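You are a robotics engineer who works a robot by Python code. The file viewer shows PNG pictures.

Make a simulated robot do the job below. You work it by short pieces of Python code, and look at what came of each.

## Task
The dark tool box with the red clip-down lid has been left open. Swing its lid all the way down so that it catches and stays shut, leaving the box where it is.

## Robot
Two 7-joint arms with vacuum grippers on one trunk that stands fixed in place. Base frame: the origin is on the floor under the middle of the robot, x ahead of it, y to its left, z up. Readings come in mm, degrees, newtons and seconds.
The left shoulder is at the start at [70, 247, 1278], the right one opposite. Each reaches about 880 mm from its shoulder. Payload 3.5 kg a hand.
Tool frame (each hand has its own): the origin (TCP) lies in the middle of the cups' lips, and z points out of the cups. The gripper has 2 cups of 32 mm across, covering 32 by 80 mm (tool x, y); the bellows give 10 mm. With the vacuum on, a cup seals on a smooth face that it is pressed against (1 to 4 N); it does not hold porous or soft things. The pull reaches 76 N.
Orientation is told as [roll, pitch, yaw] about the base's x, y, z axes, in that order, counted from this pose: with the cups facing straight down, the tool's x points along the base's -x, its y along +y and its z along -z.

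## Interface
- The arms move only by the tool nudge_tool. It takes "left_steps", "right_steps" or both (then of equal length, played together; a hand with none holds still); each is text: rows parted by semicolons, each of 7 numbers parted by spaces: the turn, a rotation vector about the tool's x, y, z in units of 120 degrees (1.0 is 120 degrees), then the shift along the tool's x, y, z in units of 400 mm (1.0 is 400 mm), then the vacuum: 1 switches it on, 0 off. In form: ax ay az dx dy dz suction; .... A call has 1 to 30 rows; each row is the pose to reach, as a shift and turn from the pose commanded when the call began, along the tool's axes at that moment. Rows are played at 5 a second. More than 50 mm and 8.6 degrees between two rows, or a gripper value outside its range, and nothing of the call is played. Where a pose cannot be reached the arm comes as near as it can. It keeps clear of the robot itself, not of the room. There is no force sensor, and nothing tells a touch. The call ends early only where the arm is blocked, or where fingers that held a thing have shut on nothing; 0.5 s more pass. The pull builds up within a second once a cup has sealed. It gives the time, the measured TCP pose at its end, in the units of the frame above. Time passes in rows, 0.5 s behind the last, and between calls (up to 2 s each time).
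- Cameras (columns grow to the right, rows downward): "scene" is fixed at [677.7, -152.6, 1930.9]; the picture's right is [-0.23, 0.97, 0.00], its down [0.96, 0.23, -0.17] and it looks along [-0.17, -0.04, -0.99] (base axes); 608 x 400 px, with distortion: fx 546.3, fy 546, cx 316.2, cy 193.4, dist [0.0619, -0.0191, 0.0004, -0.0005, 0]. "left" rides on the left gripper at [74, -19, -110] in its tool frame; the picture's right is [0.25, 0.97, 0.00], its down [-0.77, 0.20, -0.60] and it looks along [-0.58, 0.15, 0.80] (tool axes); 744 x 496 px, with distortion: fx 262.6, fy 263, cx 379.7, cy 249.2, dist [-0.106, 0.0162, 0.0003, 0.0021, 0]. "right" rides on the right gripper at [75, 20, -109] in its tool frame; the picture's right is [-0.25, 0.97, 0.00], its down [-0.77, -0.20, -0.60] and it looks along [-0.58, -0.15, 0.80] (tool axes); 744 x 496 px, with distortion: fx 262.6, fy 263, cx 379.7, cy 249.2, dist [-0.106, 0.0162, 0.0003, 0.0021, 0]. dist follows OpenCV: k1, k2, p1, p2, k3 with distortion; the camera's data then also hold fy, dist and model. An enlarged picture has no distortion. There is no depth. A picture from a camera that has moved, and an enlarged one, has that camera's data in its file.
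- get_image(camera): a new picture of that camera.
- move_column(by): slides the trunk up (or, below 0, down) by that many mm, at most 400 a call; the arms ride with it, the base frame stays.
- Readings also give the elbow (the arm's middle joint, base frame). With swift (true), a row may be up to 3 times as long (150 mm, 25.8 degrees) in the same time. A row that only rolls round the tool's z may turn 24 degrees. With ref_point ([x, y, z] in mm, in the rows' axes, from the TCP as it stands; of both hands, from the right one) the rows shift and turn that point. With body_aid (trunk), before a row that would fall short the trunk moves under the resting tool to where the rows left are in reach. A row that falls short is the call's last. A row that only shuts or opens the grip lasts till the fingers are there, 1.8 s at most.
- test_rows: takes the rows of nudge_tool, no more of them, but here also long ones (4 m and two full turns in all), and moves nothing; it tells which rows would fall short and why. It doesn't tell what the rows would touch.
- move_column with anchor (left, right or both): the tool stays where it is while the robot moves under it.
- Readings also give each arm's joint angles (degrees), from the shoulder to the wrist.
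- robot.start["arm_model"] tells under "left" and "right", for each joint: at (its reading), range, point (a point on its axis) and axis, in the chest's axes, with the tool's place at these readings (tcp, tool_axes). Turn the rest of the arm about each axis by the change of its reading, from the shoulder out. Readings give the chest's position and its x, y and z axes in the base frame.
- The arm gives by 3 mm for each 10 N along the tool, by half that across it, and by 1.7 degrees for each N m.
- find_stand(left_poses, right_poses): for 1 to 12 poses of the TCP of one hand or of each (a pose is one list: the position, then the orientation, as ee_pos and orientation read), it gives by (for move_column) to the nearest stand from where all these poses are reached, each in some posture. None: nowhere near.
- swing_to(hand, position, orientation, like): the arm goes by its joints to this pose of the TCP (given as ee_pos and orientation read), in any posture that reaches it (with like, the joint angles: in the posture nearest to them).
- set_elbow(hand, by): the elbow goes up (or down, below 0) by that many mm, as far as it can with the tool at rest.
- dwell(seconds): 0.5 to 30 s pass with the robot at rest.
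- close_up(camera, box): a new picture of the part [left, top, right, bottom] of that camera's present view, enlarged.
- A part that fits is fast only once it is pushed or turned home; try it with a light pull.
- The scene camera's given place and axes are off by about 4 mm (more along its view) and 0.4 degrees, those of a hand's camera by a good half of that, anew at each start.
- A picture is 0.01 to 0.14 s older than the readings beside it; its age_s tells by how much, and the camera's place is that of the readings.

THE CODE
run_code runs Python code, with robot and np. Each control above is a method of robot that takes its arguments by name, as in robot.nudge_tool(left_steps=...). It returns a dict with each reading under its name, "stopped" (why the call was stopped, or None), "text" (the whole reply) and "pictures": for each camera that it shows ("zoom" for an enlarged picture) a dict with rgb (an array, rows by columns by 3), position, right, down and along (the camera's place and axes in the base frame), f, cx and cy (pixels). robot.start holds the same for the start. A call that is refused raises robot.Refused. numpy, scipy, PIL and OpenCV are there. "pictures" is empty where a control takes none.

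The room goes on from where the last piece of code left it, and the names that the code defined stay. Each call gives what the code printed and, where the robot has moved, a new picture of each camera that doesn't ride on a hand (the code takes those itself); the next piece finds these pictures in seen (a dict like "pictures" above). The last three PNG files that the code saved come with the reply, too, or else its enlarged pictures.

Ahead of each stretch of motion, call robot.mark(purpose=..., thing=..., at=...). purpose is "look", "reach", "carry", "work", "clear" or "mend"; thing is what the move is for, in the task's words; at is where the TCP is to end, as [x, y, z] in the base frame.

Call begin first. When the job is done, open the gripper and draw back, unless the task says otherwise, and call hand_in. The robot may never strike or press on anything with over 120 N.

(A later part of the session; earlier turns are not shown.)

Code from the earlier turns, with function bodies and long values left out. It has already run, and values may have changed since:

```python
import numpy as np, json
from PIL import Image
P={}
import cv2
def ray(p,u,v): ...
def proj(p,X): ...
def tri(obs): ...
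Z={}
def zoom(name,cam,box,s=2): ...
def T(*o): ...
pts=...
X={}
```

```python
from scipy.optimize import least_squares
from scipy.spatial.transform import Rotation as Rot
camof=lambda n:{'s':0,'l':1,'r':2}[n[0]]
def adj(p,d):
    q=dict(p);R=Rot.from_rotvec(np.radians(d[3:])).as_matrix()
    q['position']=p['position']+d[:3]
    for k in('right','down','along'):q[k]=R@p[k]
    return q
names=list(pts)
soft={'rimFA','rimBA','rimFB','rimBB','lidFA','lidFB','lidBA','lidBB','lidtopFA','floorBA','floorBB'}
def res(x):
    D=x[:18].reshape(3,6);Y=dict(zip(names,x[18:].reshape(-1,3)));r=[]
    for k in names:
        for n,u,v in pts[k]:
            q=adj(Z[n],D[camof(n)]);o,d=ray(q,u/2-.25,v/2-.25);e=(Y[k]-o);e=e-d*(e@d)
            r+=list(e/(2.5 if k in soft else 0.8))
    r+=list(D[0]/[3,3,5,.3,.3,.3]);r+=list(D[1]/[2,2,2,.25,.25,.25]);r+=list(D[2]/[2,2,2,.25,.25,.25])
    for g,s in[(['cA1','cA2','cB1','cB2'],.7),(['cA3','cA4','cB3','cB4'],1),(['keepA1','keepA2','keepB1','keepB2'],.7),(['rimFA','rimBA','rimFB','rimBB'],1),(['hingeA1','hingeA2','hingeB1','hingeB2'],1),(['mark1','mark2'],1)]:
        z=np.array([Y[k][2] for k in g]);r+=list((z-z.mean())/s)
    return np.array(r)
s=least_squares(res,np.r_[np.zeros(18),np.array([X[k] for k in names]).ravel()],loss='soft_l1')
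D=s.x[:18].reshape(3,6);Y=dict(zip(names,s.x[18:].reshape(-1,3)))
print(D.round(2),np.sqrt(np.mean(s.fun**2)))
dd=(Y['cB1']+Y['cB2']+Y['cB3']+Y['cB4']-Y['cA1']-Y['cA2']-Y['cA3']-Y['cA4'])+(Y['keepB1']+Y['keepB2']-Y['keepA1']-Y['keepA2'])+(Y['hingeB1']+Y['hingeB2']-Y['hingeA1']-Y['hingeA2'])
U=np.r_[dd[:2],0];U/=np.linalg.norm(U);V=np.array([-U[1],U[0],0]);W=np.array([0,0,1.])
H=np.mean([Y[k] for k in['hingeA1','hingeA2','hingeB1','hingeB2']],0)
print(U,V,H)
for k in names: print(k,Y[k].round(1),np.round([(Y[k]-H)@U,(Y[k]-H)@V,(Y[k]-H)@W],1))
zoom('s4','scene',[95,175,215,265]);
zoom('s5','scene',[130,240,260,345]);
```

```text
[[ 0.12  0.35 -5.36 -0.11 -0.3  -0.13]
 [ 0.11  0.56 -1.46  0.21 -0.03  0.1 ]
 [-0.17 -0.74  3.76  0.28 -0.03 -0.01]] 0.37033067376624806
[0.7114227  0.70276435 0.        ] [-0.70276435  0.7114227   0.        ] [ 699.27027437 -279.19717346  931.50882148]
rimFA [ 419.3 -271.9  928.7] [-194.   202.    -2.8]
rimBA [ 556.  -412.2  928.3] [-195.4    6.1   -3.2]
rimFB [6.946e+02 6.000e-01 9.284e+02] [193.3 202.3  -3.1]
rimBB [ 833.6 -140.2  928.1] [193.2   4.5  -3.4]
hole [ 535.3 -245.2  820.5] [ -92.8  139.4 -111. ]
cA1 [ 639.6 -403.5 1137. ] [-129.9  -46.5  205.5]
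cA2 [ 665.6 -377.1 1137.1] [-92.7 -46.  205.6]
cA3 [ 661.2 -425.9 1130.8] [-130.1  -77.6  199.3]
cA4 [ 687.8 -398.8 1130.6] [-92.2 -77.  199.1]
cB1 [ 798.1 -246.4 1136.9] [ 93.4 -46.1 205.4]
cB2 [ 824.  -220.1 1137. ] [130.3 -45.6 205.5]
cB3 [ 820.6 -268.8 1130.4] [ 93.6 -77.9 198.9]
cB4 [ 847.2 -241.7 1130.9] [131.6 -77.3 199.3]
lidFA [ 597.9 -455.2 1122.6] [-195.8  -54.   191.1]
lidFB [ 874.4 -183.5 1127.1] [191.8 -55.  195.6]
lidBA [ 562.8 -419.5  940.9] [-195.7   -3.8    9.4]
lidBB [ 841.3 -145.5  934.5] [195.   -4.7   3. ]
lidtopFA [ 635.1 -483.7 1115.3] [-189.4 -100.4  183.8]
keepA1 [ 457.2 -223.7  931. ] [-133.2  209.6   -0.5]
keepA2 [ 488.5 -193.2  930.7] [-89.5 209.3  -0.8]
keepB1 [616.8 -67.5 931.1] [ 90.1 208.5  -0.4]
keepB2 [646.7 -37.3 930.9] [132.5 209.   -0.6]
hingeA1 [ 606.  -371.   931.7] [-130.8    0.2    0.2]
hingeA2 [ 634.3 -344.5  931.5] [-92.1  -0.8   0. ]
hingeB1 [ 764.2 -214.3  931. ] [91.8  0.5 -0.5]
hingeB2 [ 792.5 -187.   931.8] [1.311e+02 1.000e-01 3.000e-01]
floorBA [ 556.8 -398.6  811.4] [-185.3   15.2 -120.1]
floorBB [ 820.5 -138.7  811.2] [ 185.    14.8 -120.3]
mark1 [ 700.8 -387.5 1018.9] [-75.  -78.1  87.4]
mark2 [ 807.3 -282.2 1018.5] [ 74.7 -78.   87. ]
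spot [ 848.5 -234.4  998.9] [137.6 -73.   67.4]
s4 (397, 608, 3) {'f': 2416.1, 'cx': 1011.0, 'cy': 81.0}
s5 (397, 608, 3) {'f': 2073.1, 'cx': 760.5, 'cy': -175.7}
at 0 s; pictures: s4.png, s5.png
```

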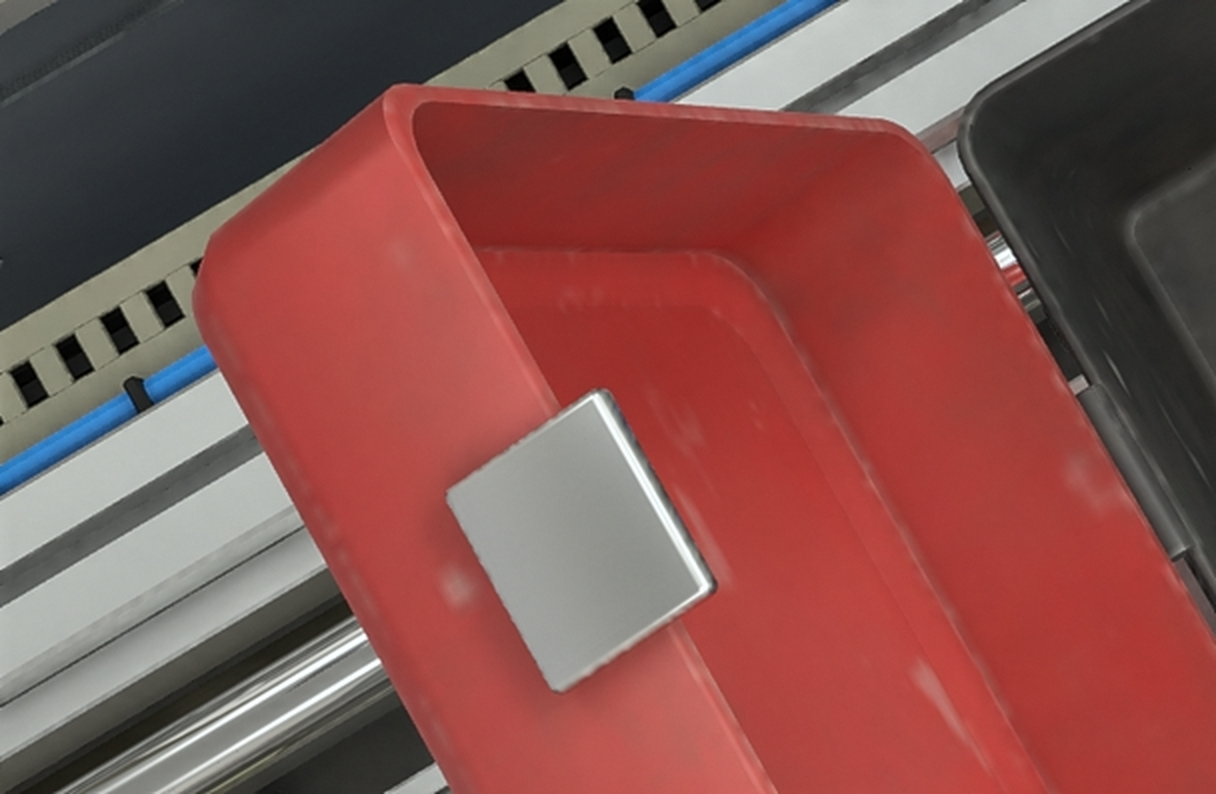

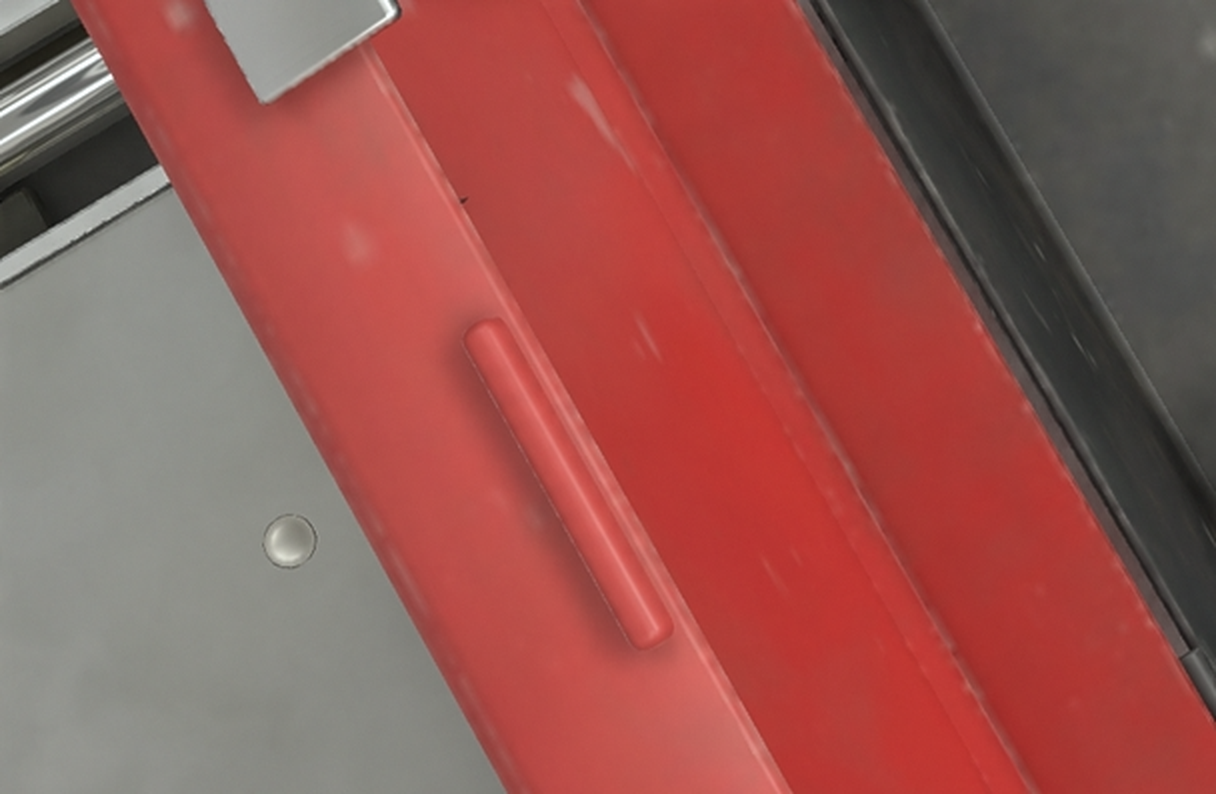

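```python
H0=H.copy();H0[2]=928.5
def B(u,v,z): return H0+u*U+v*V+z*W
def L(u,r,h,th):
    t=np.radians(th);return B(u,r*np.cos(t)-h*np.sin(t),r*np.sin(t)+h*np.cos(t))
def toB(p): return np.round([(p-H0)@U,(p-H0)@V,(p-H0)@W],1)
# edges parallel to the hinge: intersect in the v-z plane
def edge(obs):
    A=[];b=[]
    for n,u,v in obs:
        o,d=ray(adj(Z[n],D[camof(n)]),u/2-.25,v/2-.25)
        o2=np.array([(o-H0)@V,(o-H0)@W]);d2=np.array([d@V,d@W]);d2/=np.linalg.norm(d2);nn=np.array([-d2[1],d2[0]])
        A.append(nn);b.append(nn@o2)
    x=np.linalg.lstsq(np.array(A),np.array(b),rcond=None)[0];return x.round(1),(np.array(A)@x-b).round(1)
print('front rim inner edge',edge([('s5',440,165),('s5',750,715),('s4',500,302),('l2',220,400),('l2',520,590),('l2',780,760),('r3',500,557),('r3',800,692)]))
print('front top edge',edge([('s5',205,250),('s5',450,695),('s4',300,500),('l2',200,441),('l2',500,619),('l2',780,795),('r3',450,679),('r3',700,786)]))
print('back rim edge of lid',edge([('s5',950,260),('s3',380,310),('l2',900,385),('l2',1050,520),('r3',600,48),('r3',750,130)]))
print('box front rim outer',edge([('s2',1150,480),('s3',900,58),('r2',900,412),('l3',690,213)]))
def overlay(p,cam,th,fn,extra=(),s=2,R1=206,h1=52):
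    q=adj(p,D[cam]);im=np.array(Image.fromarray(p['rgb']).resize((p['rgb'].shape[1]*s,p['rgb'].shape[0]*s),Image.LANCZOS))
    def poly(P3,c):
        P3=np.array(P3);P3=np.concatenate([np.linspace(a,b,8) for a,b in zip(P3[:-1],P3[1:])])
        w=(proj(q,P3)+.5)*s-.5;cv2.polylines(im,[(w*16).astype(np.int32)],False,c,1,cv2.LINE_AA,4)
    rect=[(-199,2),(199,2),(199,R1),(-199,R1),(-199,2)]
    poly([B(u,v,0) for u,v in rect],(0,255,0))
    poly([L(u,v,0,th) for u,v in rect],(255,255,0));poly([L(u,v,h1,th) for u,v in rect],(0,255,255))
    for e in extra: poly(e,(255,255,255))
    Image.fromarray(im).save(fn)
cups=[[L(uc+16*np.cos(a),206,28+16*np.sin(a),104) for a in np.linspace(0,2*np.pi,25)] for uc in(-168,-120)]
overlay(Z['s1'],0,104,'o1.png',cups);overlay(Z['l1'],1,104,'o2.png',cups);overlay(Z['r1'],2,104,'o3.png',cups)
```

```text
front rim inner edge (array([-54.4, 201.7]), array([ 0.3,  0.1,  0.8,  0.7, -0.1,  0.8, -1.2, -1.2]))
front top edge (array([-103.8,  187.2]), array([ 0.6,  0.5, -1. ,  1.4, -1. , -0.2, -0.6,  0.1]))
back rim edge of lid (array([-2. ,  5.8]), array([-0.2,  0. ,  1.4, -1.5,  1. , -0.8]))
box front rim outer (array([200.9,   4.2]), array([ 9. , -3.7, -4.4, -1.1]))
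at 0 s; pictures: o1.png, o2.png, o3.png
```

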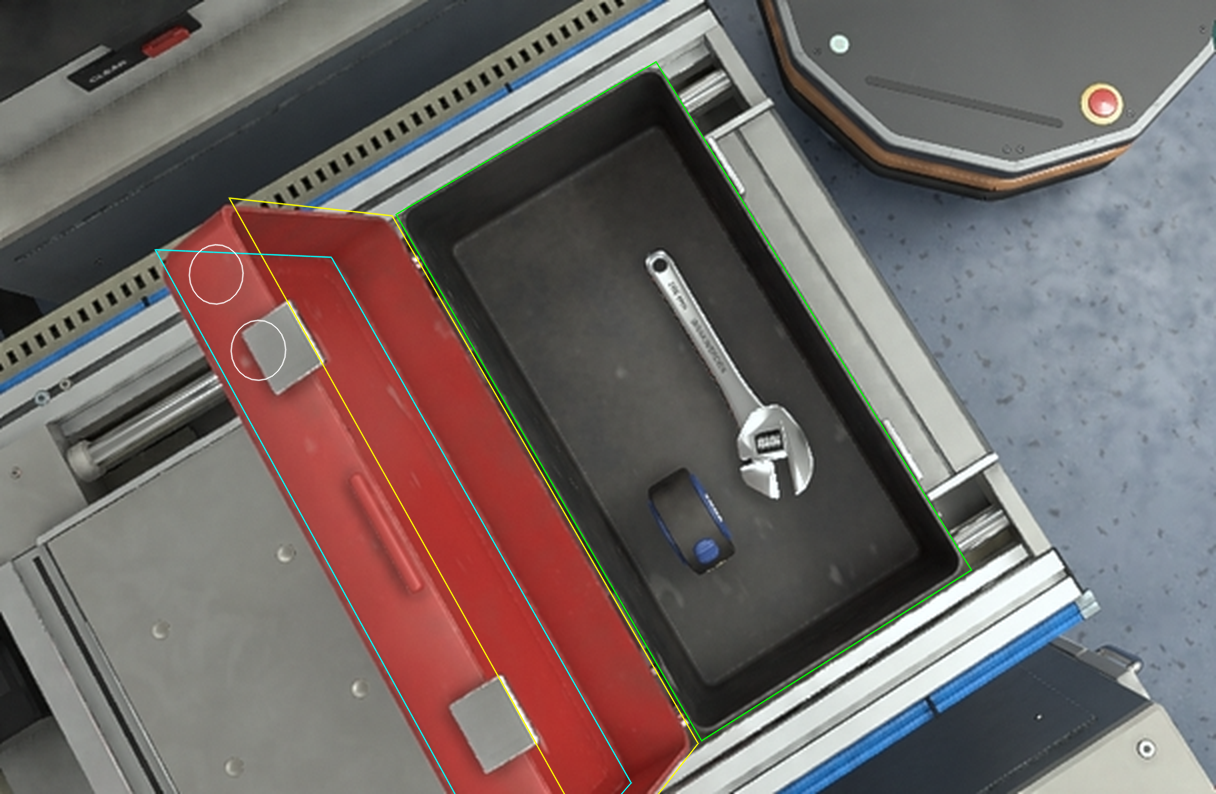

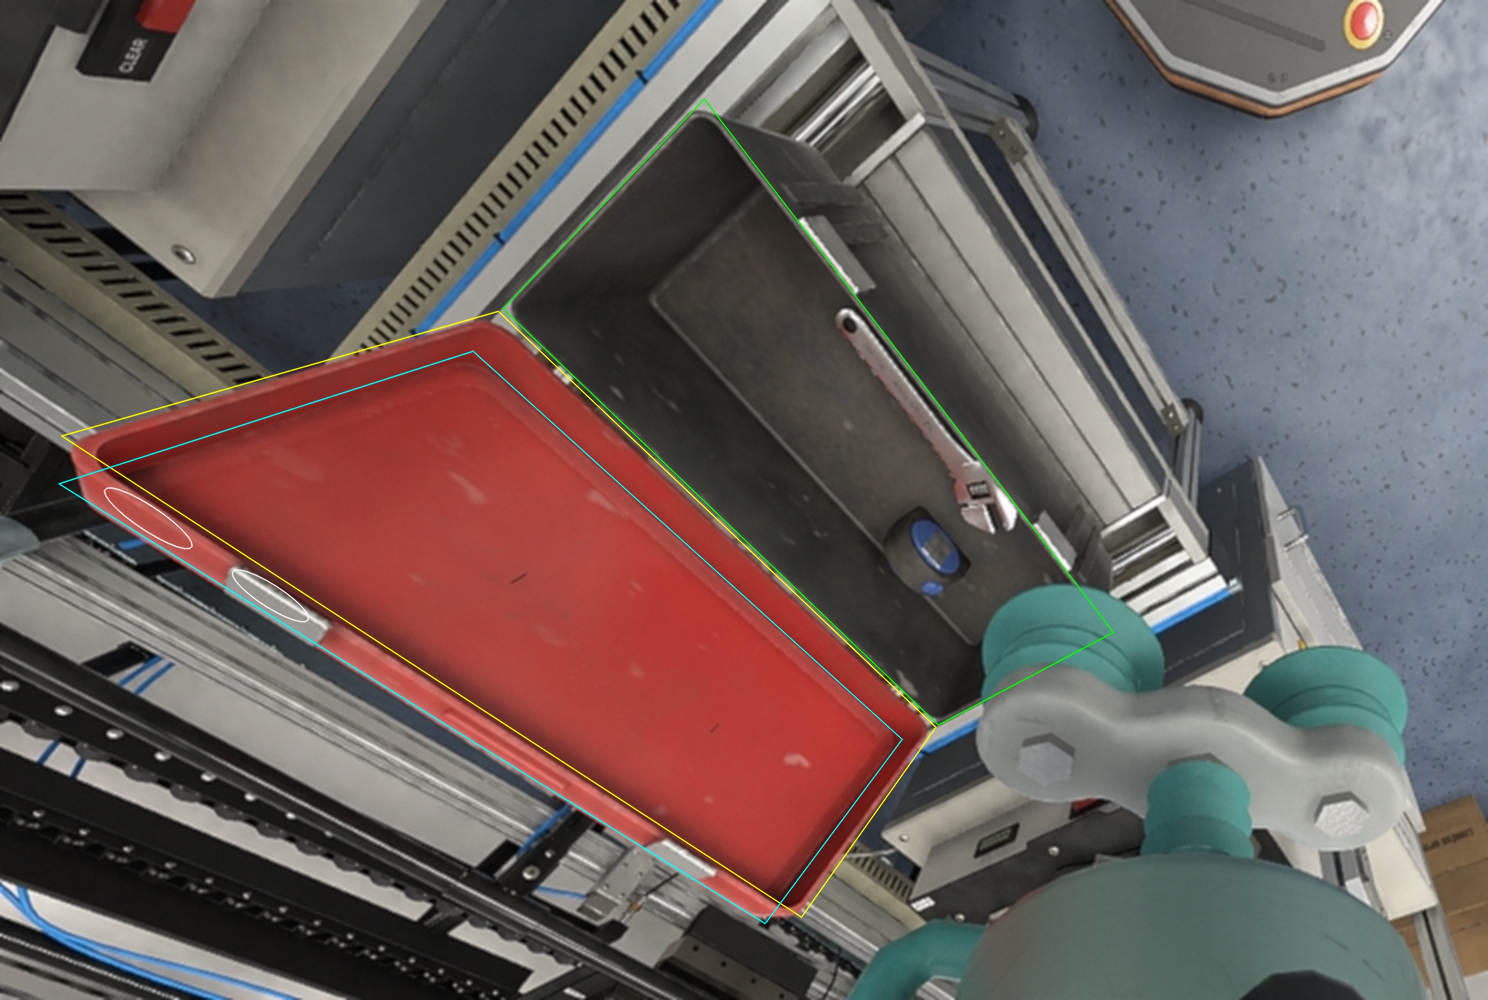

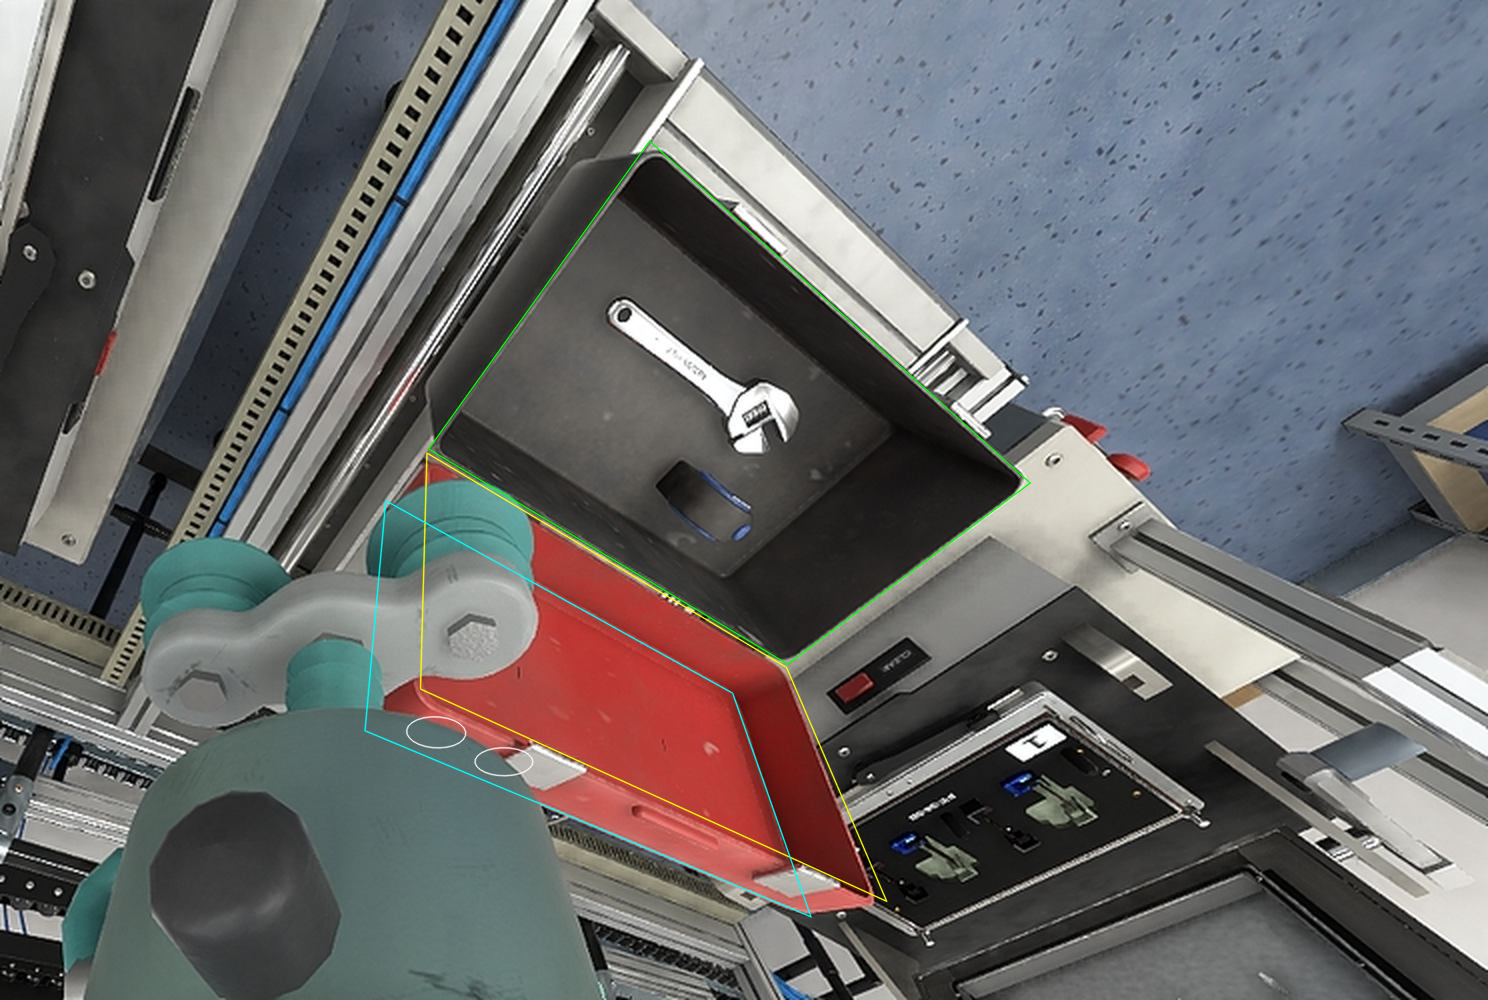

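```python
def T0(*o): 
    X_,e=tri([(adj(P[c],D[camof(c)]),u/2-.25,v/2-.25) for c,u,v in o]);return X_,toB(X_),e
print('label1',T0(('scene',141,110),('right',435,222)))
print('red btn',T0(('scene',217,249),('right',590,288),('left',98,50)))
print('screw',T0(('scene',57,391),('right',558,433),('left',108,205)))
print('table corner A',T0(('scene',612,225),('right',962,35),('left',512,5)))
print('carriage corner A',T0(('scene',660,296),('right',1032,90),('left',553,80)))
print('carriage corner B',T0(('scene',823,553),('right',1224,281),('left',722,335)))
AM=robot.start['arm_model']['right']
def fk(q,cz=1276.9,M=AM):
    R=np.eye(3);t=np.zeros(3);pp=[]
    for i in range(7):
        p=np.array(M['point'][i]);a=np.array(M['axis'][i]);a=a/np.linalg.norm(a)
        pp.append(R@p+t)
        Ri=Rot.from_rotvec(a*np.radians(q[i]-M['at'][i])).as_matrix()
        t=t+R@(p-Ri@p);R=R@Ri
    c=np.array([0.7,-0.9,cz])
    return R@np.array(M['tcp'])+t+c,R@np.array(M['tool_axes']).T,np.array(pp)+c
R0=np.diag([-1.,1,-1])
def Rof(o): return Rot.from_euler('xyz',o,degrees=True).as_matrix()@R0
def eul(R): return Rot.from_matrix(R@R0.T).as_euler('xyz',degrees=True)
def grip(th,r=207,roll=45,uc=-162,hc=26,sg=1):
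    t=np.radians(th);z=-(np.cos(t)*V+np.sin(t)*W);y=U;x=np.cross(y,z)
    R=np.stack([x,y,z],1)@Rot.from_euler('z',-roll,degrees=True).as_matrix()
    return L(uc,r,hc,th)-sg*24*R[:,1],R
def rows(poses,p0,Rr,vac):
    out=[]
    for i,(p,R) in enumerate(poses):
        a=Rot.from_matrix(Rr.T@R).as_rotvec(degrees=True)/120;d=Rr.T@(p-p0)/400
        out.append(' '.join(f'{x:.5f}' for x in[*a,*d])+f' {vac[i] if hasattr(vac,"__len__") else vac}')
    return '; '.join(out)
p0=np.array(robot.start['right_ee_pos']);Rr=Rof(robot.start['right_orientation'])
for roll in(0,45,90):
    ps=[grip(105,240,roll)]+[grip(t,205,roll) for t in np.linspace(105,0,15)]
    print(roll,ps[1][0].round(),eul(ps[1][1]).round(),ps[-1][0].round(),eul(ps[-1][1]).round())
    r=robot.test_rows(right_steps=rows(ps,p0,Rr,0));print(r['text'],[k for k in r])
```

```text
label1 (array([ 351.8, -727.6,  897.8]), array([-562.3,  -74.8,  -30.7]), [1.7, 1.7])
red btn (array([ 456.6, -645.4,  832. ]), array([-430. ,  -90. ,  -96.5]), [2.0, 2.3, 1.3])
screw (array([ 632.2, -795. ,  761.9]), array([-410.2, -319.8, -166.6]), [1.5, 2.2, 1.7])
table corner A (array([ 333.5, -254. ,  795.8]), array([-242.5,  275. , -132.7]), [10.9, 3.2, 8.5])
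carriage corner A (array([ 392.7, -195.5,  805.1]), array([-159.3,  275. , -123.4]), [1.6, 1.0, 1.3])
carriage corner B (array([616.1,  28.1, 803.1]), array([ 156.8,  277.1, -125.4]), [1.1, 0.3, 1.3])
solution.py:74: UserWarning: Gimbal lock detected. Setting third angle to zero since it is not possible to uniquely determine all angles.
0 [ 622. -466. 1120.] [ -0.  15. -45.] [ 423. -264.  954.] [-45. -90.   0.]
right hand would fall short: row 13, 14, 15, 16 (row 13: the arm would meet the robot's body; short by 17.0 mm and 5.0 degrees; no clear posture reaches the last pose from here; it does with the tool turned by [-11.0, -11.0, 0.0] degrees about the base axes; with body_aid the robot looks for a place from which the rows are in reach) ['stopped', 'text', 'right hand would fall short', 'pictures']
45 [ 638. -472. 1115.] [11. 11.  1.] [ 428. -259.  971.] [-90. -45.  45.]
right hand would fall short: row 11, 13, 14, 15, 16 (row 11: the arm would meet the robot's body; short by 17.0 mm and 5.0 degrees; another posture of the arm reaches the last pose; with body_aid the robot looks for a place from which the rows are in reach) ['stopped', 'text', 'right hand would fall short', 'pictures']
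90 [ 655. -465. 1114.] [15.  0. 45.] [ 440. -247.  978.] [-90.   0.  45.]
right hand would fall short: row 10, 14, 15, 16 (row 10: the arm would meet the robot's body; short by 16.0 mm and 4.0 degrees; another posture of the arm reaches the last pose; with body_aid the robot looks for a place from which the rows are in reach) ['stopped', 'text', 'right hand would fall short', 'pictures']
at 0 s; pictures: scene
```

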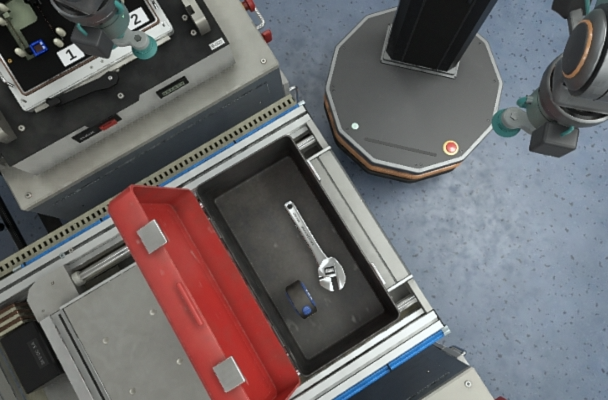

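```python
import warnings;warnings.filterwarnings('ignore')
lo,hi=np.array(AM['range']).T
def ik(p,R,q0,cz=1276.9,M=AM,w=0.01):
    def f(q):
        a,b,_=fk(q,cz,M);return np.r_[a-p,Rot.from_matrix(b@R.T).as_rotvec()*300,w*(q-q0)]
    s=least_squares(f,np.clip(q0,lo+.1,hi-.1),bounds=(lo,hi));return s.x,np.linalg.norm(s.fun[:6])
for roll,sg in[(45,1),(0,1),(-30,1),(-60,1),(-90,1),(-90,-1),(-135,-1),(-180,-1),(135,1)]:
    ps=[grip(105,240,roll,sg=sg)]+[grip(t,205,roll,sg=sg) for t in np.linspace(105,0,15)]
    r=robot.test_rows(right_steps=rows(ps,p0,Rr,0));print(roll,sg,r['text'])
    q=np.array(AM['at'])
    for i,(p,R) in enumerate(ps):
        q,e=ik(p,R,q)
        if i in(1,5,10,15):print('   ',i,q.round(),round(e,1),fk(q)[2][3].round())
```

```text
45 1 right hand would fall short: row 11, 13, 14, 15, 16 (row 11: the arm would meet the robot's body; short by 17.0 mm and 5.0 degrees; another posture of the arm reaches the last pose; with body_aid the robot looks for a place from which the rows are in reach)
    1 [116.  24.  -9.  46. -19. -81.  -6.] 0.0 [ 374. -398. 1394.]
    5 [142.  -3. -24. 104. -11. -28.  -9.] 0.0 [ 311. -239. 1543.]
    10 [139. -23.   8. 137.  39.  20.  31.] 0.0 [ 308. -104. 1504.]
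    15 [100. -23.  10. 118.  84.  18.  59.] 119.5 [ 398. -103. 1302.]
0 1 right hand would fall short: row 13, 14, 15, 16 (row 13: the arm would meet the robot's body; short by 17.0 mm and 5.0 degrees; no clear posture reaches the last pose from here; it does with the tool turned by [-11.0, -11.0, 0.0] degrees about the base axes; with body_aid the robot looks for a place from which the rows are in reach)
    1 [122.  23. -10.  56. -11. -77.  32.] 0.0 [ 365. -390. 1424.]
    5 [145.   0. -18. 108.  -2. -26.  33.] 0.0 [ 297. -258. 1555.]
    10 [136. -23.  10. 138.  43.  21.  81.] 0.0 [ 319. -103. 1492.]
    15 [ 96. -23.   8. 115.  84.  18. 105.] 120.4 [ 399. -104. 1278.]
-30 1 right hand would fall short: row 13, 14, 15, 16 (row 13: the arm would meet the robot's body; short by 26.0 mm and 7.0 degrees; another posture of the arm reaches the last pose; with body_aid the robot looks for a place from which the rows are in reach)
    1 [124.  22.  -8.  60.  -3. -75.  56.] 0.0 [ 360. -385. 1437.]
    5 [147.   4. -12. 110.   6. -25.  61.] 0.0 [ 289. -278. 1559.]
    10 [134. -23.  12. 138.  46.  21. 113.] 0.0 [ 326. -102. 1483.]
    15 [ 93. -23.   7. 113.  84.  19. 135.] 120.5 [ 399. -104. 1264.]
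-60 1 right hand would fall short: row 13, 14, 15, 16 (row 13: the arm would meet the robot's body; short by 11.0 mm and 3.0 degrees; another posture of the arm reaches the last pose; with body_aid the robot looks for a place from which the rows are in reach)
    1 [125.  22.  -4.  62.   8. -75.  79.] 0.0 [ 360. -381. 1442.]
    5 [148.   9.  -4. 110.  16. -24.  89.] 0.0 [ 286. -304. 1558.]
    10 [133. -23.  14. 137.  48.  20. 144.] 0.0 [ 330. -101. 1477.]
    15 [ 92. -23.   7. 110.  84.  19. 163.] 120.3 [ 399. -104. 1256.]
-90 1 right hand would fall short: row 12, 13, 14, 15, 16 (row 12: joint 7 at its end (1 is at the shoulder); short by 25.0 mm and 8.0 degrees; another posture of the arm reaches the last pose; with body_aid the robot looks for a place from which the rows are in reach)
    1 [124.  21.   1.  60.  20. -75. 101.] 0.0 [ 365. -376. 1437.]
    5 [146.  15.   5. 109.  27. -23. 116.] 0.0 [ 288. -335. 1549.]
    10 [125.  -5.  30. 134.  73.  20. 172.] 0.0 [ 376. -200. 1459.]
    15 [ 91. -23.  10.  97.  84.  16. 172.] 137.5 [ 398. -103. 1252.]
-90 -1 right hand would fall short: row 12, 13, 14, 15, 16 (row 12: joint 5, 7 at its end (1 is at the shoulder); short by 8.0 mm and 2.0 degrees; another posture of the arm reaches the last pose; with body_aid the robot looks for a place from which the rows are in reach)
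    1 [112.  21.   0.  39.  19. -85.  98.] 0.0 [ 391. -377. 1373.]
    5 [144.  17.   4. 100.  28. -28. 110.] 0.0 [ 297. -348. 1536.]
    10 [138. -15.  15. 134.  49.  17. 163.] 0.0 [ 321. -149. 1514.]
    15 [102. -23.  15. 107.  84.  14. 172.] 137.1 [ 395. -100. 1318.]
-135 -1 right hand would fall short: row 6, 7, 8, 9, 10, 11, 12, 13, 14, 15, 16 (row 6: the arm would meet the robot's body; short by 8.0 mm and 2.0 degrees; another posture of the arm reaches the last pose; with body_aid the robot looks for a place from which the rows are in reach)
    1 [ 110.   28.   -7.   34.  -49.  -87. -159.] 0.0 [ 377. -416. 1353.]
    5 [ 126.  -21.  -57.  101.  -52.  -21. -172.] 0.0 [ 358. -144. 1464.]
    10 [ 139.  -23.    8.  137.   39.   20. -149.] 0.0 [ 308. -104. 1504.]
    15 [ 100.  -23.   10.  118.   84.   18. -121.] 119.4 [ 398. -103. 1302.]
-180 -1 right hand would fall short: row 6, 13, 14, 15, 16 (row 6: the arm would meet the robot's body; short by 14.0 mm and 4.0 degrees; another posture of the arm reaches the last pose; with body_aid the robot looks for a place from which the rows are in reach)
    1 [ 115.   25.  -16.   43.  -55.  -80. -111.] 0.0 [ 373. -408. 1384.]
    5 [ 132.  -19.  -48.  106.  -42.  -21. -132.] 0.0 [ 340. -152. 1493.]
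    10 [136. -23.  10. 138.  42.  21. -99.] 0.0 [ 319. -103. 1492.]
    15 [ 96. -23.   8. 115.  84.  18. -75.] 120.4 [ 399. -104. 1279.]
135 1 right hand would fall short: row 8, 13, 14, 15, 16 (row 8: the arm would meet the robot's body; short by 16.0 mm and 4.0 degrees; another posture of the arm reaches the last pose; with body_aid the robot looks for a place from which the rows are in reach)
    1 [110.  24.  -4.  35. -29. -87. -85.] 0.0 [ 388. -393. 1359.]
    5 [138. -10. -29.  99. -21. -30. -91.] 0.0 [ 328. -202. 1522.]
    10 [139. -23.  11. 131.  40.  14. -61.] 0.0 [ 308. -103. 1503.]
    15 [101. -23.  13. 114.  84.  18. -37.] 118.4 [ 396. -102. 1309.]
at 0 s; pictures: scene
```

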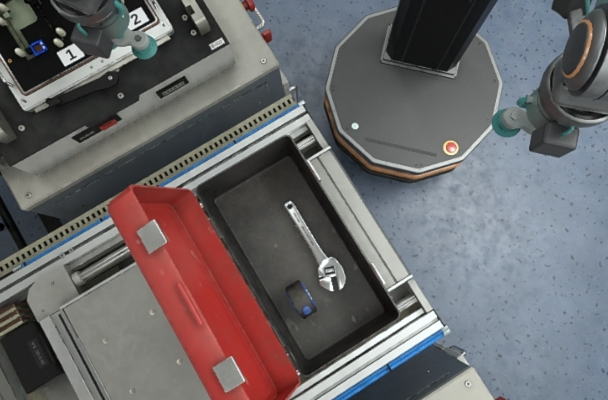

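```python
def side(th,u=-199,rc=150,hc=26,sg=1,roll=0):
    t=np.radians(th);y=sg*(np.cos(t)*V+np.sin(t)*W);z=U;x=np.cross(y,z)
    R=np.stack([x,y,z],1)@Rot.from_euler('z',roll,degrees=True).as_matrix()
    return L(u,rc,hc,th),R
from scipy.spatial.transform import Slerp
def interp(a,b,n):
    S=Slerp([0,1],Rot.from_matrix([a[1],b[1]]));return [(a[0]+(b[0]-a[0])*t,S(t).as_matrix()) for t in np.arange(1,n+1)/n]
for sg in(1,-1):
  for rc in(150,110):
    pre=side(105,-230,rc,sg=sg)
    print('sg',sg,rc,'turn',np.degrees(Rot.from_matrix(Rr.T@pre[1]).magnitude()).round(),'x',pre[1][:,0].round(2),pre[0].round())
    ps=interp((p0,Rr),pre,12)+[side(t,-199,rc,sg=sg) for t in np.linspace(105,0,15)]
    r=robot.test_rows(right_steps=rows(ps,p0,Rr,0));print(r['text'])
    q=np.array(AM['at'])
    for i,(p,R) in enumerate(ps):
        q,e=ik(p,R,q)
        if i in(3,7,11,12,17,22,26):print('   ',i,q.round(),round(e,1),fk(q)[2][3].round(),fk(q)[2][5].round())
```

```text
sg 1 150 turn 105.0 x [-0.68  0.69  0.26] [ 581. -486. 1067.]
every row is in reach
    3 [151.  25. -42.  96. -52. -49.   8.] 0.0 [ 244. -415. 1542.] [ 446. -561. 1355.]
    7 [142.  54. -23.  86. -56. -42.  20.] 0.0 [ 219. -542. 1418.] [ 443. -619. 1220.]
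    11 [ 92.  65.  24.  68. -74. -28.  39.] 0.0 [ 232. -567. 1253.] [ 445. -620. 1067.]
    12 [ 92.  62.  25.  68. -72. -25.  38.] 0.0 [ 248. -558. 1254.] [ 467. -598. 1067.]
    17 [114.  63.  -1.  98. -71. -17. -19.] 0.0 [ 231. -566. 1314.] [ 399. -529. 1077.]
    22 [101.  59.  -1. 109. -79. -11. -73.] 0.0 [ 257. -554. 1283.] [ 340. -469. 1026.]
    26 [  80.   55.   11.  102.  -84.   -9. -108.] 0.0 [ 270. -538. 1211.] [ 317. -446.  954.]
sg 1 110 turn 105.0 x [-0.68  0.69  0.26] [ 573. -479. 1028.]
every row is in reach
    3 [150.  24. -43.  97. -52. -47.   6.] 0.0 [ 251. -413. 1539.] [ 443. -559. 1342.]
    7 [138.  54. -23.  87. -56. -40.  18.] 0.0 [ 227. -543. 1407.] [ 438. -615. 1195.]
    11 [ 82.  63.  28.  63. -79. -25.  39.] 0.0 [ 241. -559. 1225.] [ 438. -612. 1028.]
    12 [ 83.  60.  28.  64. -76. -23.  37.] 0.0 [ 257. -550. 1226.] [ 460. -591. 1028.]
    17 [100.  61.   8.  88. -75. -17. -16.] 0.0 [ 249. -559. 1278.] [ 410. -540. 1040.]
    22 [ 95.  57.   3.  97. -82. -11. -65.] 0.0 [ 267. -547. 1263.] [ 365. -494. 1006.]
    26 [ 81.  55.  12.  94. -84. -10. -99.] 0.0 [ 271. -538. 1214.] [ 345. -474.  954.]
sg -1 150 turn 138.0 x [ 0.68 -0.69 -0.26] [ 581. -486. 1067.]
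right hand would fall short: row 17, 18, 19, 20, 21, 22 (row 17: joint 5, 7 at its end (1 is at the shoulder); short by 18.0 mm and 8.0 degrees; another posture of the arm reaches the last pose; with body_aid the robot looks for a place from which the rows are in reach)
    3 [147.   0. -57. 121. -51.  -4. -57.] 0.0 [ 277. -274. 1569.] [ 377. -472. 1349.]
    7 [ 136.   32.  -45.  112.  -73.   13. -114.] 0.0 [ 287. -455. 1473.] [ 368. -536. 1207.]
    11 [  93.   60.   12.   63.  -84.  -19. -136.] 0.0 [ 256. -554. 1258.] [ 445. -620. 1067.]
    12 [  94.   57.   12.   64.  -82.  -17. -137.] 0.0 [ 272. -544. 1260.] [ 468. -598. 1067.]
    17 [ 104.   55.    0.   76.  -84.  -19. -172.] 71.0 [ 276. -541. 1297.] [ 451. -574. 1085.]
    22 [  34.   38.  147.   30.  -84. -115. -172.] 190.0 [ 257. -453. 1050.] [ 471. -609.  968.]
    26 [  30.   43.  147.   42.  -84. -115. -172.] 298.6 [ 229. -480. 1055.] [ 462. -616.  991.]
sg -1 110 turn 138.0 x [ 0.68 -0.69 -0.26] [ 573. -479. 1028.]
right hand would fall short: row 17, 18, 19, 20, 21, 22 (row 17: joint 5, 7 at its end (1 is at the shoulder); short by 13.0 mm and 7.0 degrees; another posture of the arm reaches the last pose; with body_aid the robot looks for a place from which the rows are in reach)
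    3 [146.   1. -56. 122. -51.  -2. -58.] 0.0 [ 283. -276. 1564.] [ 374. -470. 1336.]
    7 [ 133.   34.  -43.  112.  -74.   14. -118.] 0.0 [ 295. -465. 1453.] [ 364. -531. 1181.]
    11 [  83.   60.   20.   61.  -84.  -20. -138.] 0.0 [ 255. -551. 1226.] [ 438. -613. 1028.]
    12 [  84.   57.   20.   61.  -81.  -18. -139.] 0.0 [ 270. -541. 1228.] [ 460. -591. 1028.]
    17 [  89.   56.   14.   66.  -84.  -21. -172.] 61.3 [ 274. -541. 1244.] [ 456. -580. 1039.]
    22 [  38.   36.  145.   22.  -84. -115. -172.] 166.1 [ 275. -444. 1058.] [ 474. -614.  968.]
    26 [  32.   43.  147.   38.  -84. -115. -172.] 281.8 [ 238. -480. 1062.] [ 464. -629. 1000.]
at 0 s; pictures: scene
```

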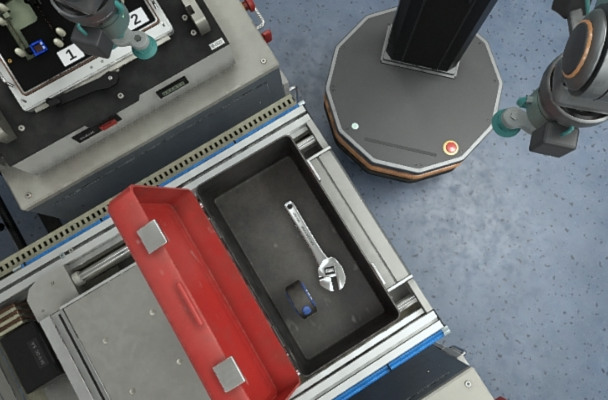

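```python
def TZ(*o):
    X_,e=tri([(adj(Z[n],D[camof(n)]),u/2-.25,v/2-.25) for n,u,v in o]);return X_,toB(X_),e
print('tie',TZ(('s2',674,104),('r2',161,216),('l3',523,59)))
print('tie2',TZ(('s2',304,316),('l3',323,288)))
print('block',T0(('scene',370,35),('right',547,8)))
def state(r):return np.array(r['right_ee_pos']),Rof(r['right_orientation'])
def ease(n,k=3):
    v=np.minimum(np.minimum(np.arange(1,n+1),np.arange(n,0,-1))/k,1.);return np.cumsum(v)/v.sum()
def path(a,b,n,k=3):
    S=Slerp([0,1],Rot.from_matrix([a[1],b[1]]));return [(a[0]+(b[0]-a[0])*t,S(min(t,1)).as_matrix()) for t in ease(n,k)]
RC,HC=145,25
pre=side(105,-228,RC,HC)
ps=path((p0,Rr),pre,15)
print(robot.test_rows(right_steps=rows(ps+[side(t,-194,RC,HC) for t in np.linspace(105,-3,15)],p0,Rr,0))['text'])
pe,Re=side(0,-194,RC,HC);print('camera at end',toB(pe+Re@[75,20,-109]),'wrist',toB(pe+Re@[0,0,-190]))
```

```text
tie (array([ 420.2, -397.5,  779.1]), array([-281.7,  112. , -149.4]), [0.6, 0.4, 0.4])
tie2 (array([ 552.7, -532.6,  776.8]), array([-282.4,  -77.3, -151.7]), [2.0, 2.0])
block (array([ 248.6, -538.9,  937.5]), array([-503.1,  132. ,    9. ]), [21.9, 21.9])
every row is in reach
camera at end [-303.  165.  -50.] wrist [-384.  145.   25.]
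at 0 s; pictures: scene
```

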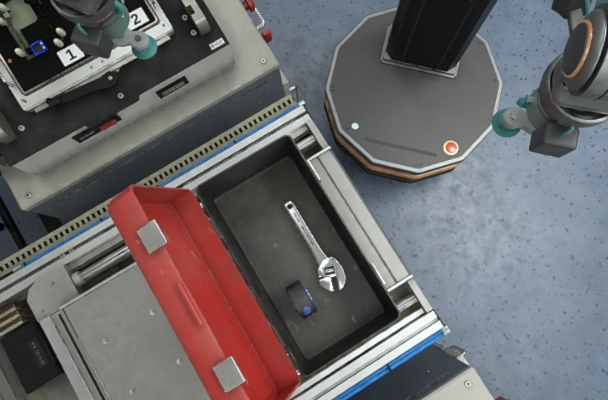

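```python
robot.mark(purpose='reach',thing='red lid of the tool box',at=[float(x) for x in side(105,-195,RC,HC)[0].round()])
r=robot.nudge_tool(right_steps=rows(ps,p0,Rr,0));print(r['text'])
cmd=pre
p,R=state(r);print(toB(p),toB(cmd[0]),Rot.from_matrix(cmd[1].T@R).as_rotvec(degrees=True).round(2))
pr=robot.get_image(camera='right')['pictures']['right'];P['right1']=pr
cups=[[L(-198,rc+16*np.cos(a),HC+16*np.sin(a),105) for a in np.linspace(0,2*np.pi,25)] for rc in(RC-24,RC+24)]
Image.fromarray(pr['rgb']).resize((1488,992),Image.LANCZOS).save('right1.png')
D=np.vstack([D[:3],np.zeros(6)])
overlay(pr,3,105,'o1.png',cups)
zoom('s6','scene',[50,110,230,230]);
```

```text
t: 3.5
left_ee_pos: [457.7, 32.6, 1335.1]
left_orientation: [0.0, 0.1, 0.0]
left_joint angles: [154.8, 2.7, 54.4, 91.9, 56.7, -63.6, -2.5]
left_elbow: [237.5, 239.0, 1592.5]
right_ee_pos: [580.2, -484.0, 1064.1]
right_orientation: [90.0, 15.2, -45.6]
right_joint angles: [89.8, 67.2, 28.8, 69.3, -70.6, -30.2, 36.1]
right_elbow: [220.9, -567.2, 1252.2]
right joints allow a turn about the tool's z of: [150.0, -210.0]
trunk travel left (down, up): [-774.0, 66.0]
chest position: [0.6, -1.1, 1276.9]
chest axes: [[1.0, -0.0002, -0.0001], [0.0002, 1.0, 0.0003], [0.0001, -0.0003, 1.0]]
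[-228.6  -62.   135.6] [-228.   -61.7  133.6] [-0.06 -0.24  0.2 ]
s6 (397, 608, 3) {'f': 1810.4, 'cx': 881.3, 'cy': 275.7}
at 4 s; pictures: scene, right1.png, o1.png, s6.png
```

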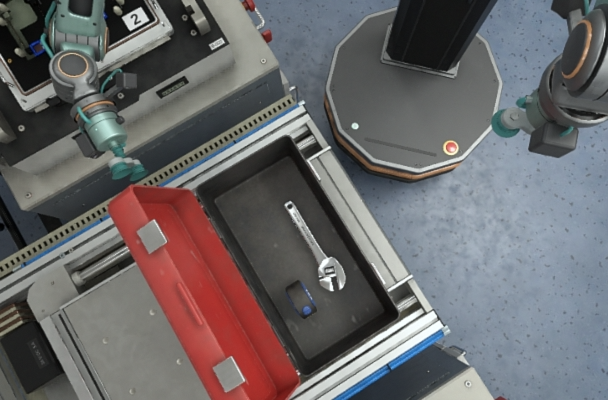

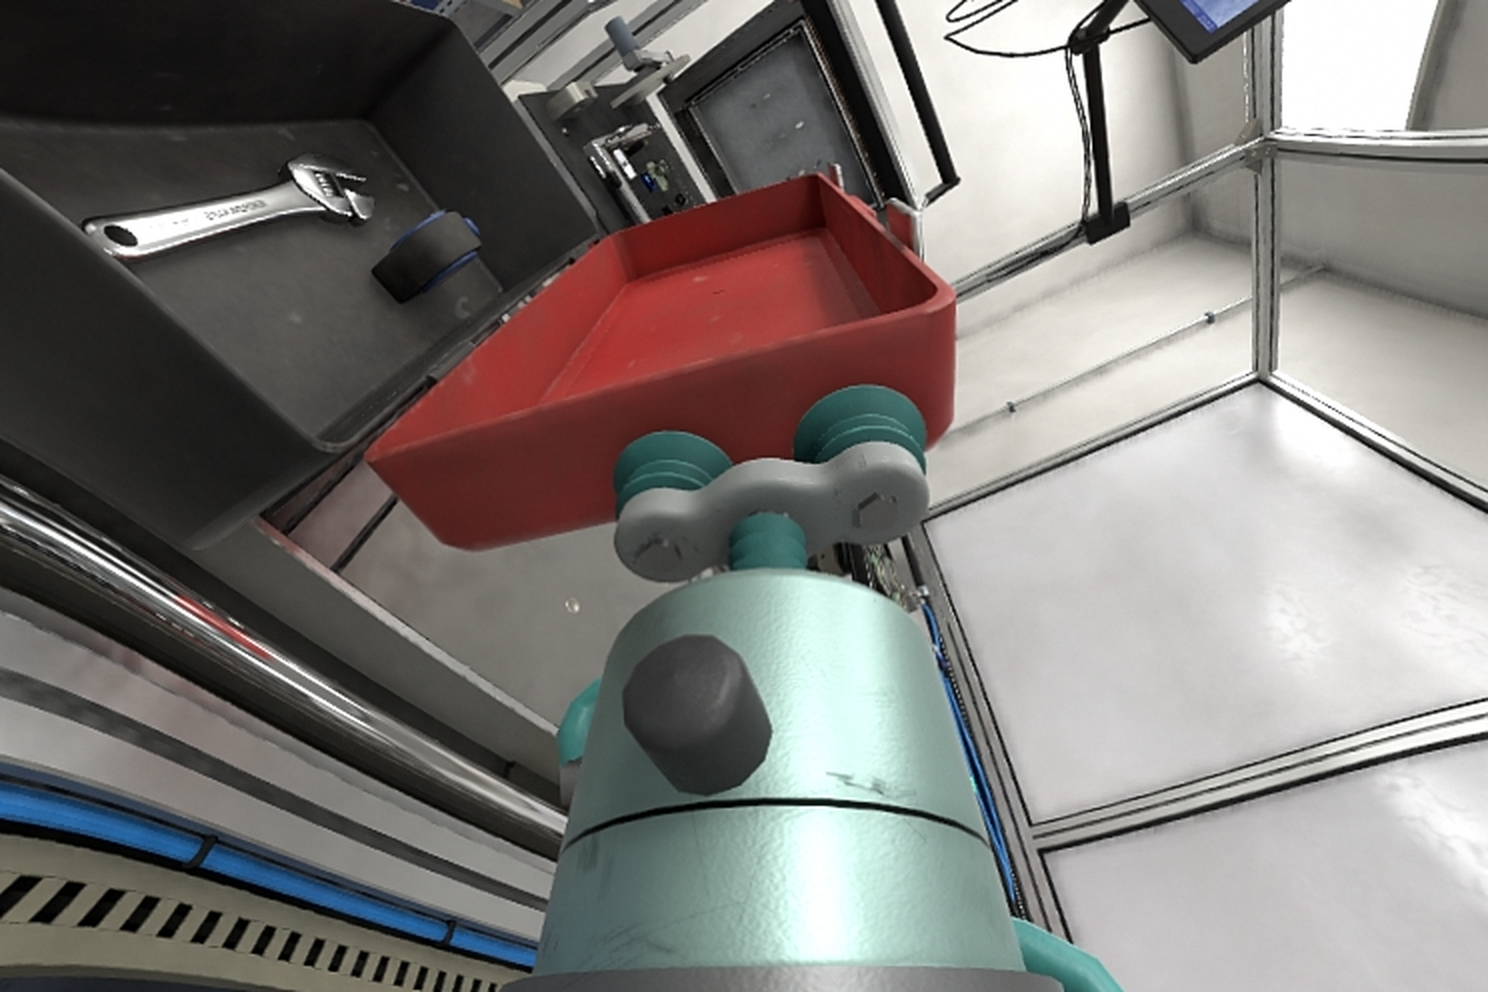

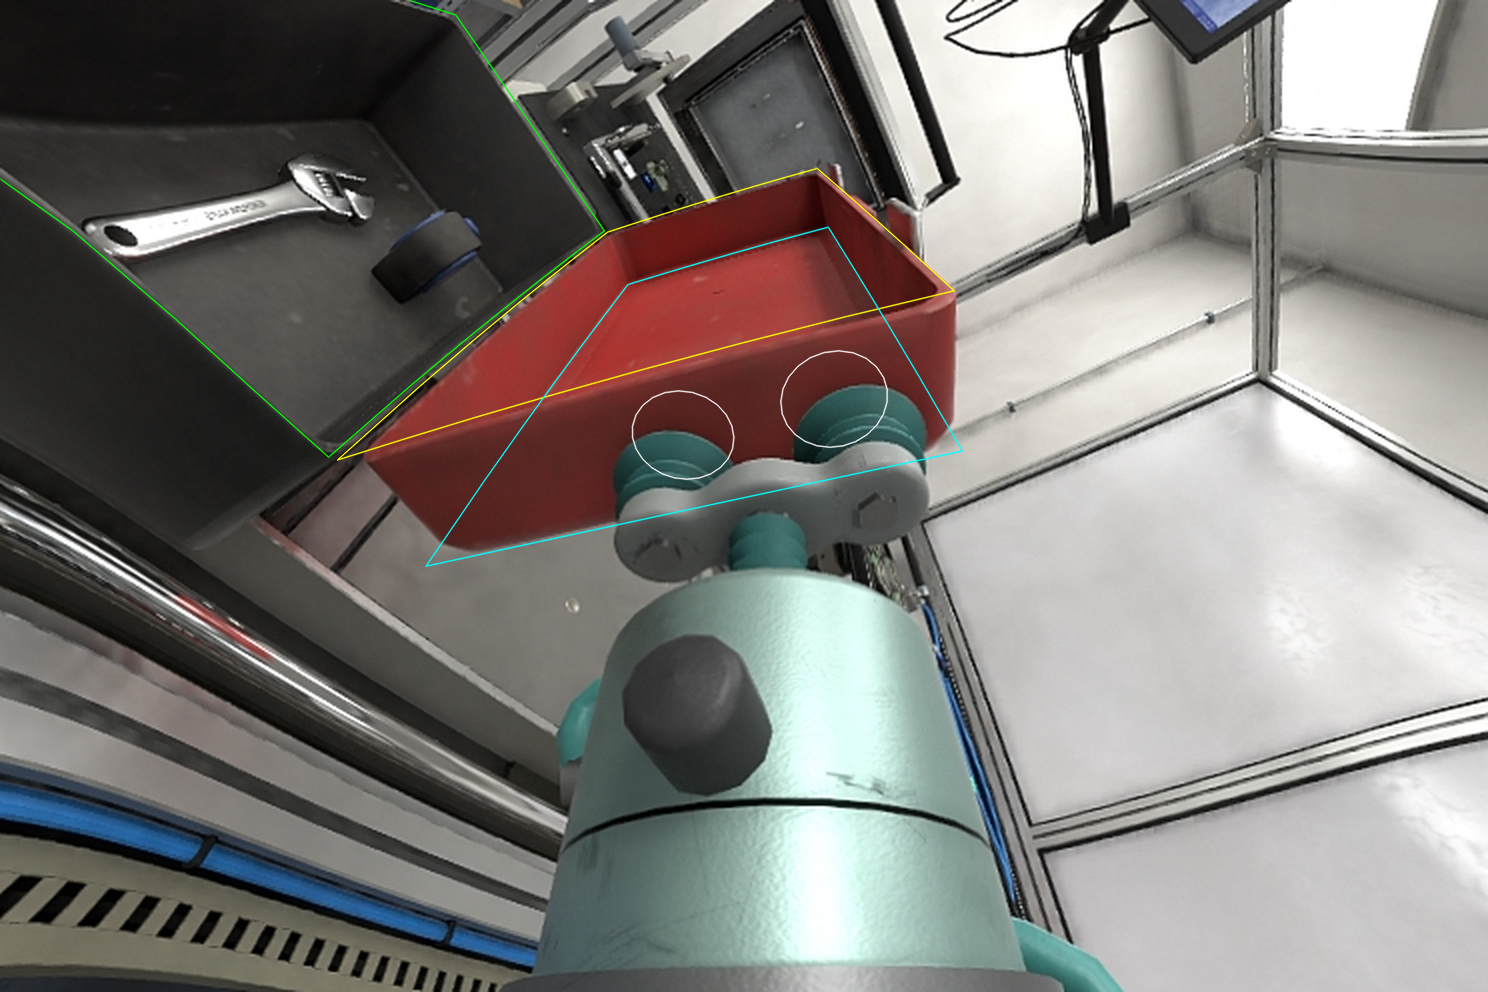

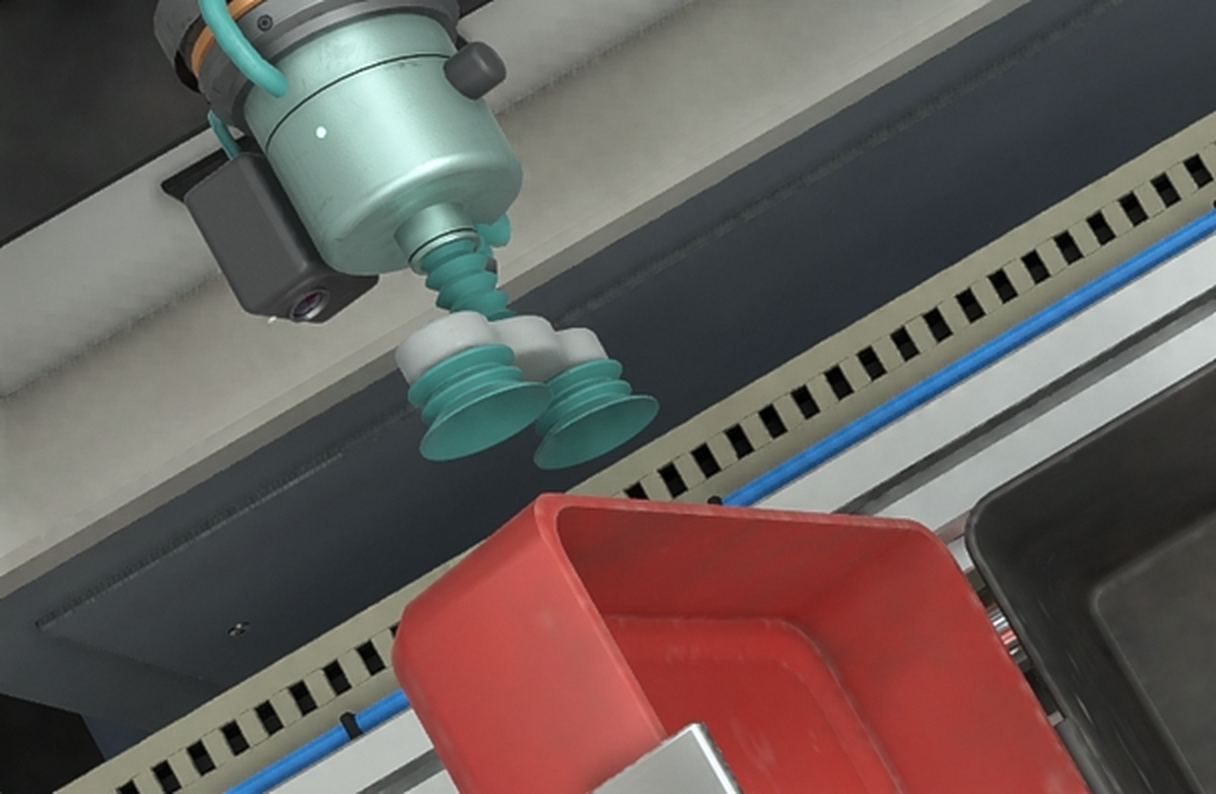

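```python
zoom('r4','right',[140,130,300,250]);
zoom('r5','right',[340,70,500,240]);
p,R=state(r)
cupsT=[[p+R@[16*np.cos(a),yy+16*np.sin(a),0] for a in np.linspace(0,2*np.pi,25)] for yy in(-24,24)]
overlay(Z['s6'],0,105,'o2.png',cupsT)
```

```text
r4 (500, 744, 3) {'f': 967.4, 'cx': 1022.4, 'cy': 497.2}
r5 (500, 744, 3) {'f': 715.8, 'cx': 253.7, 'cy': 525.2}
at 4 s; pictures: r4.png, r5.png, o2.png
```

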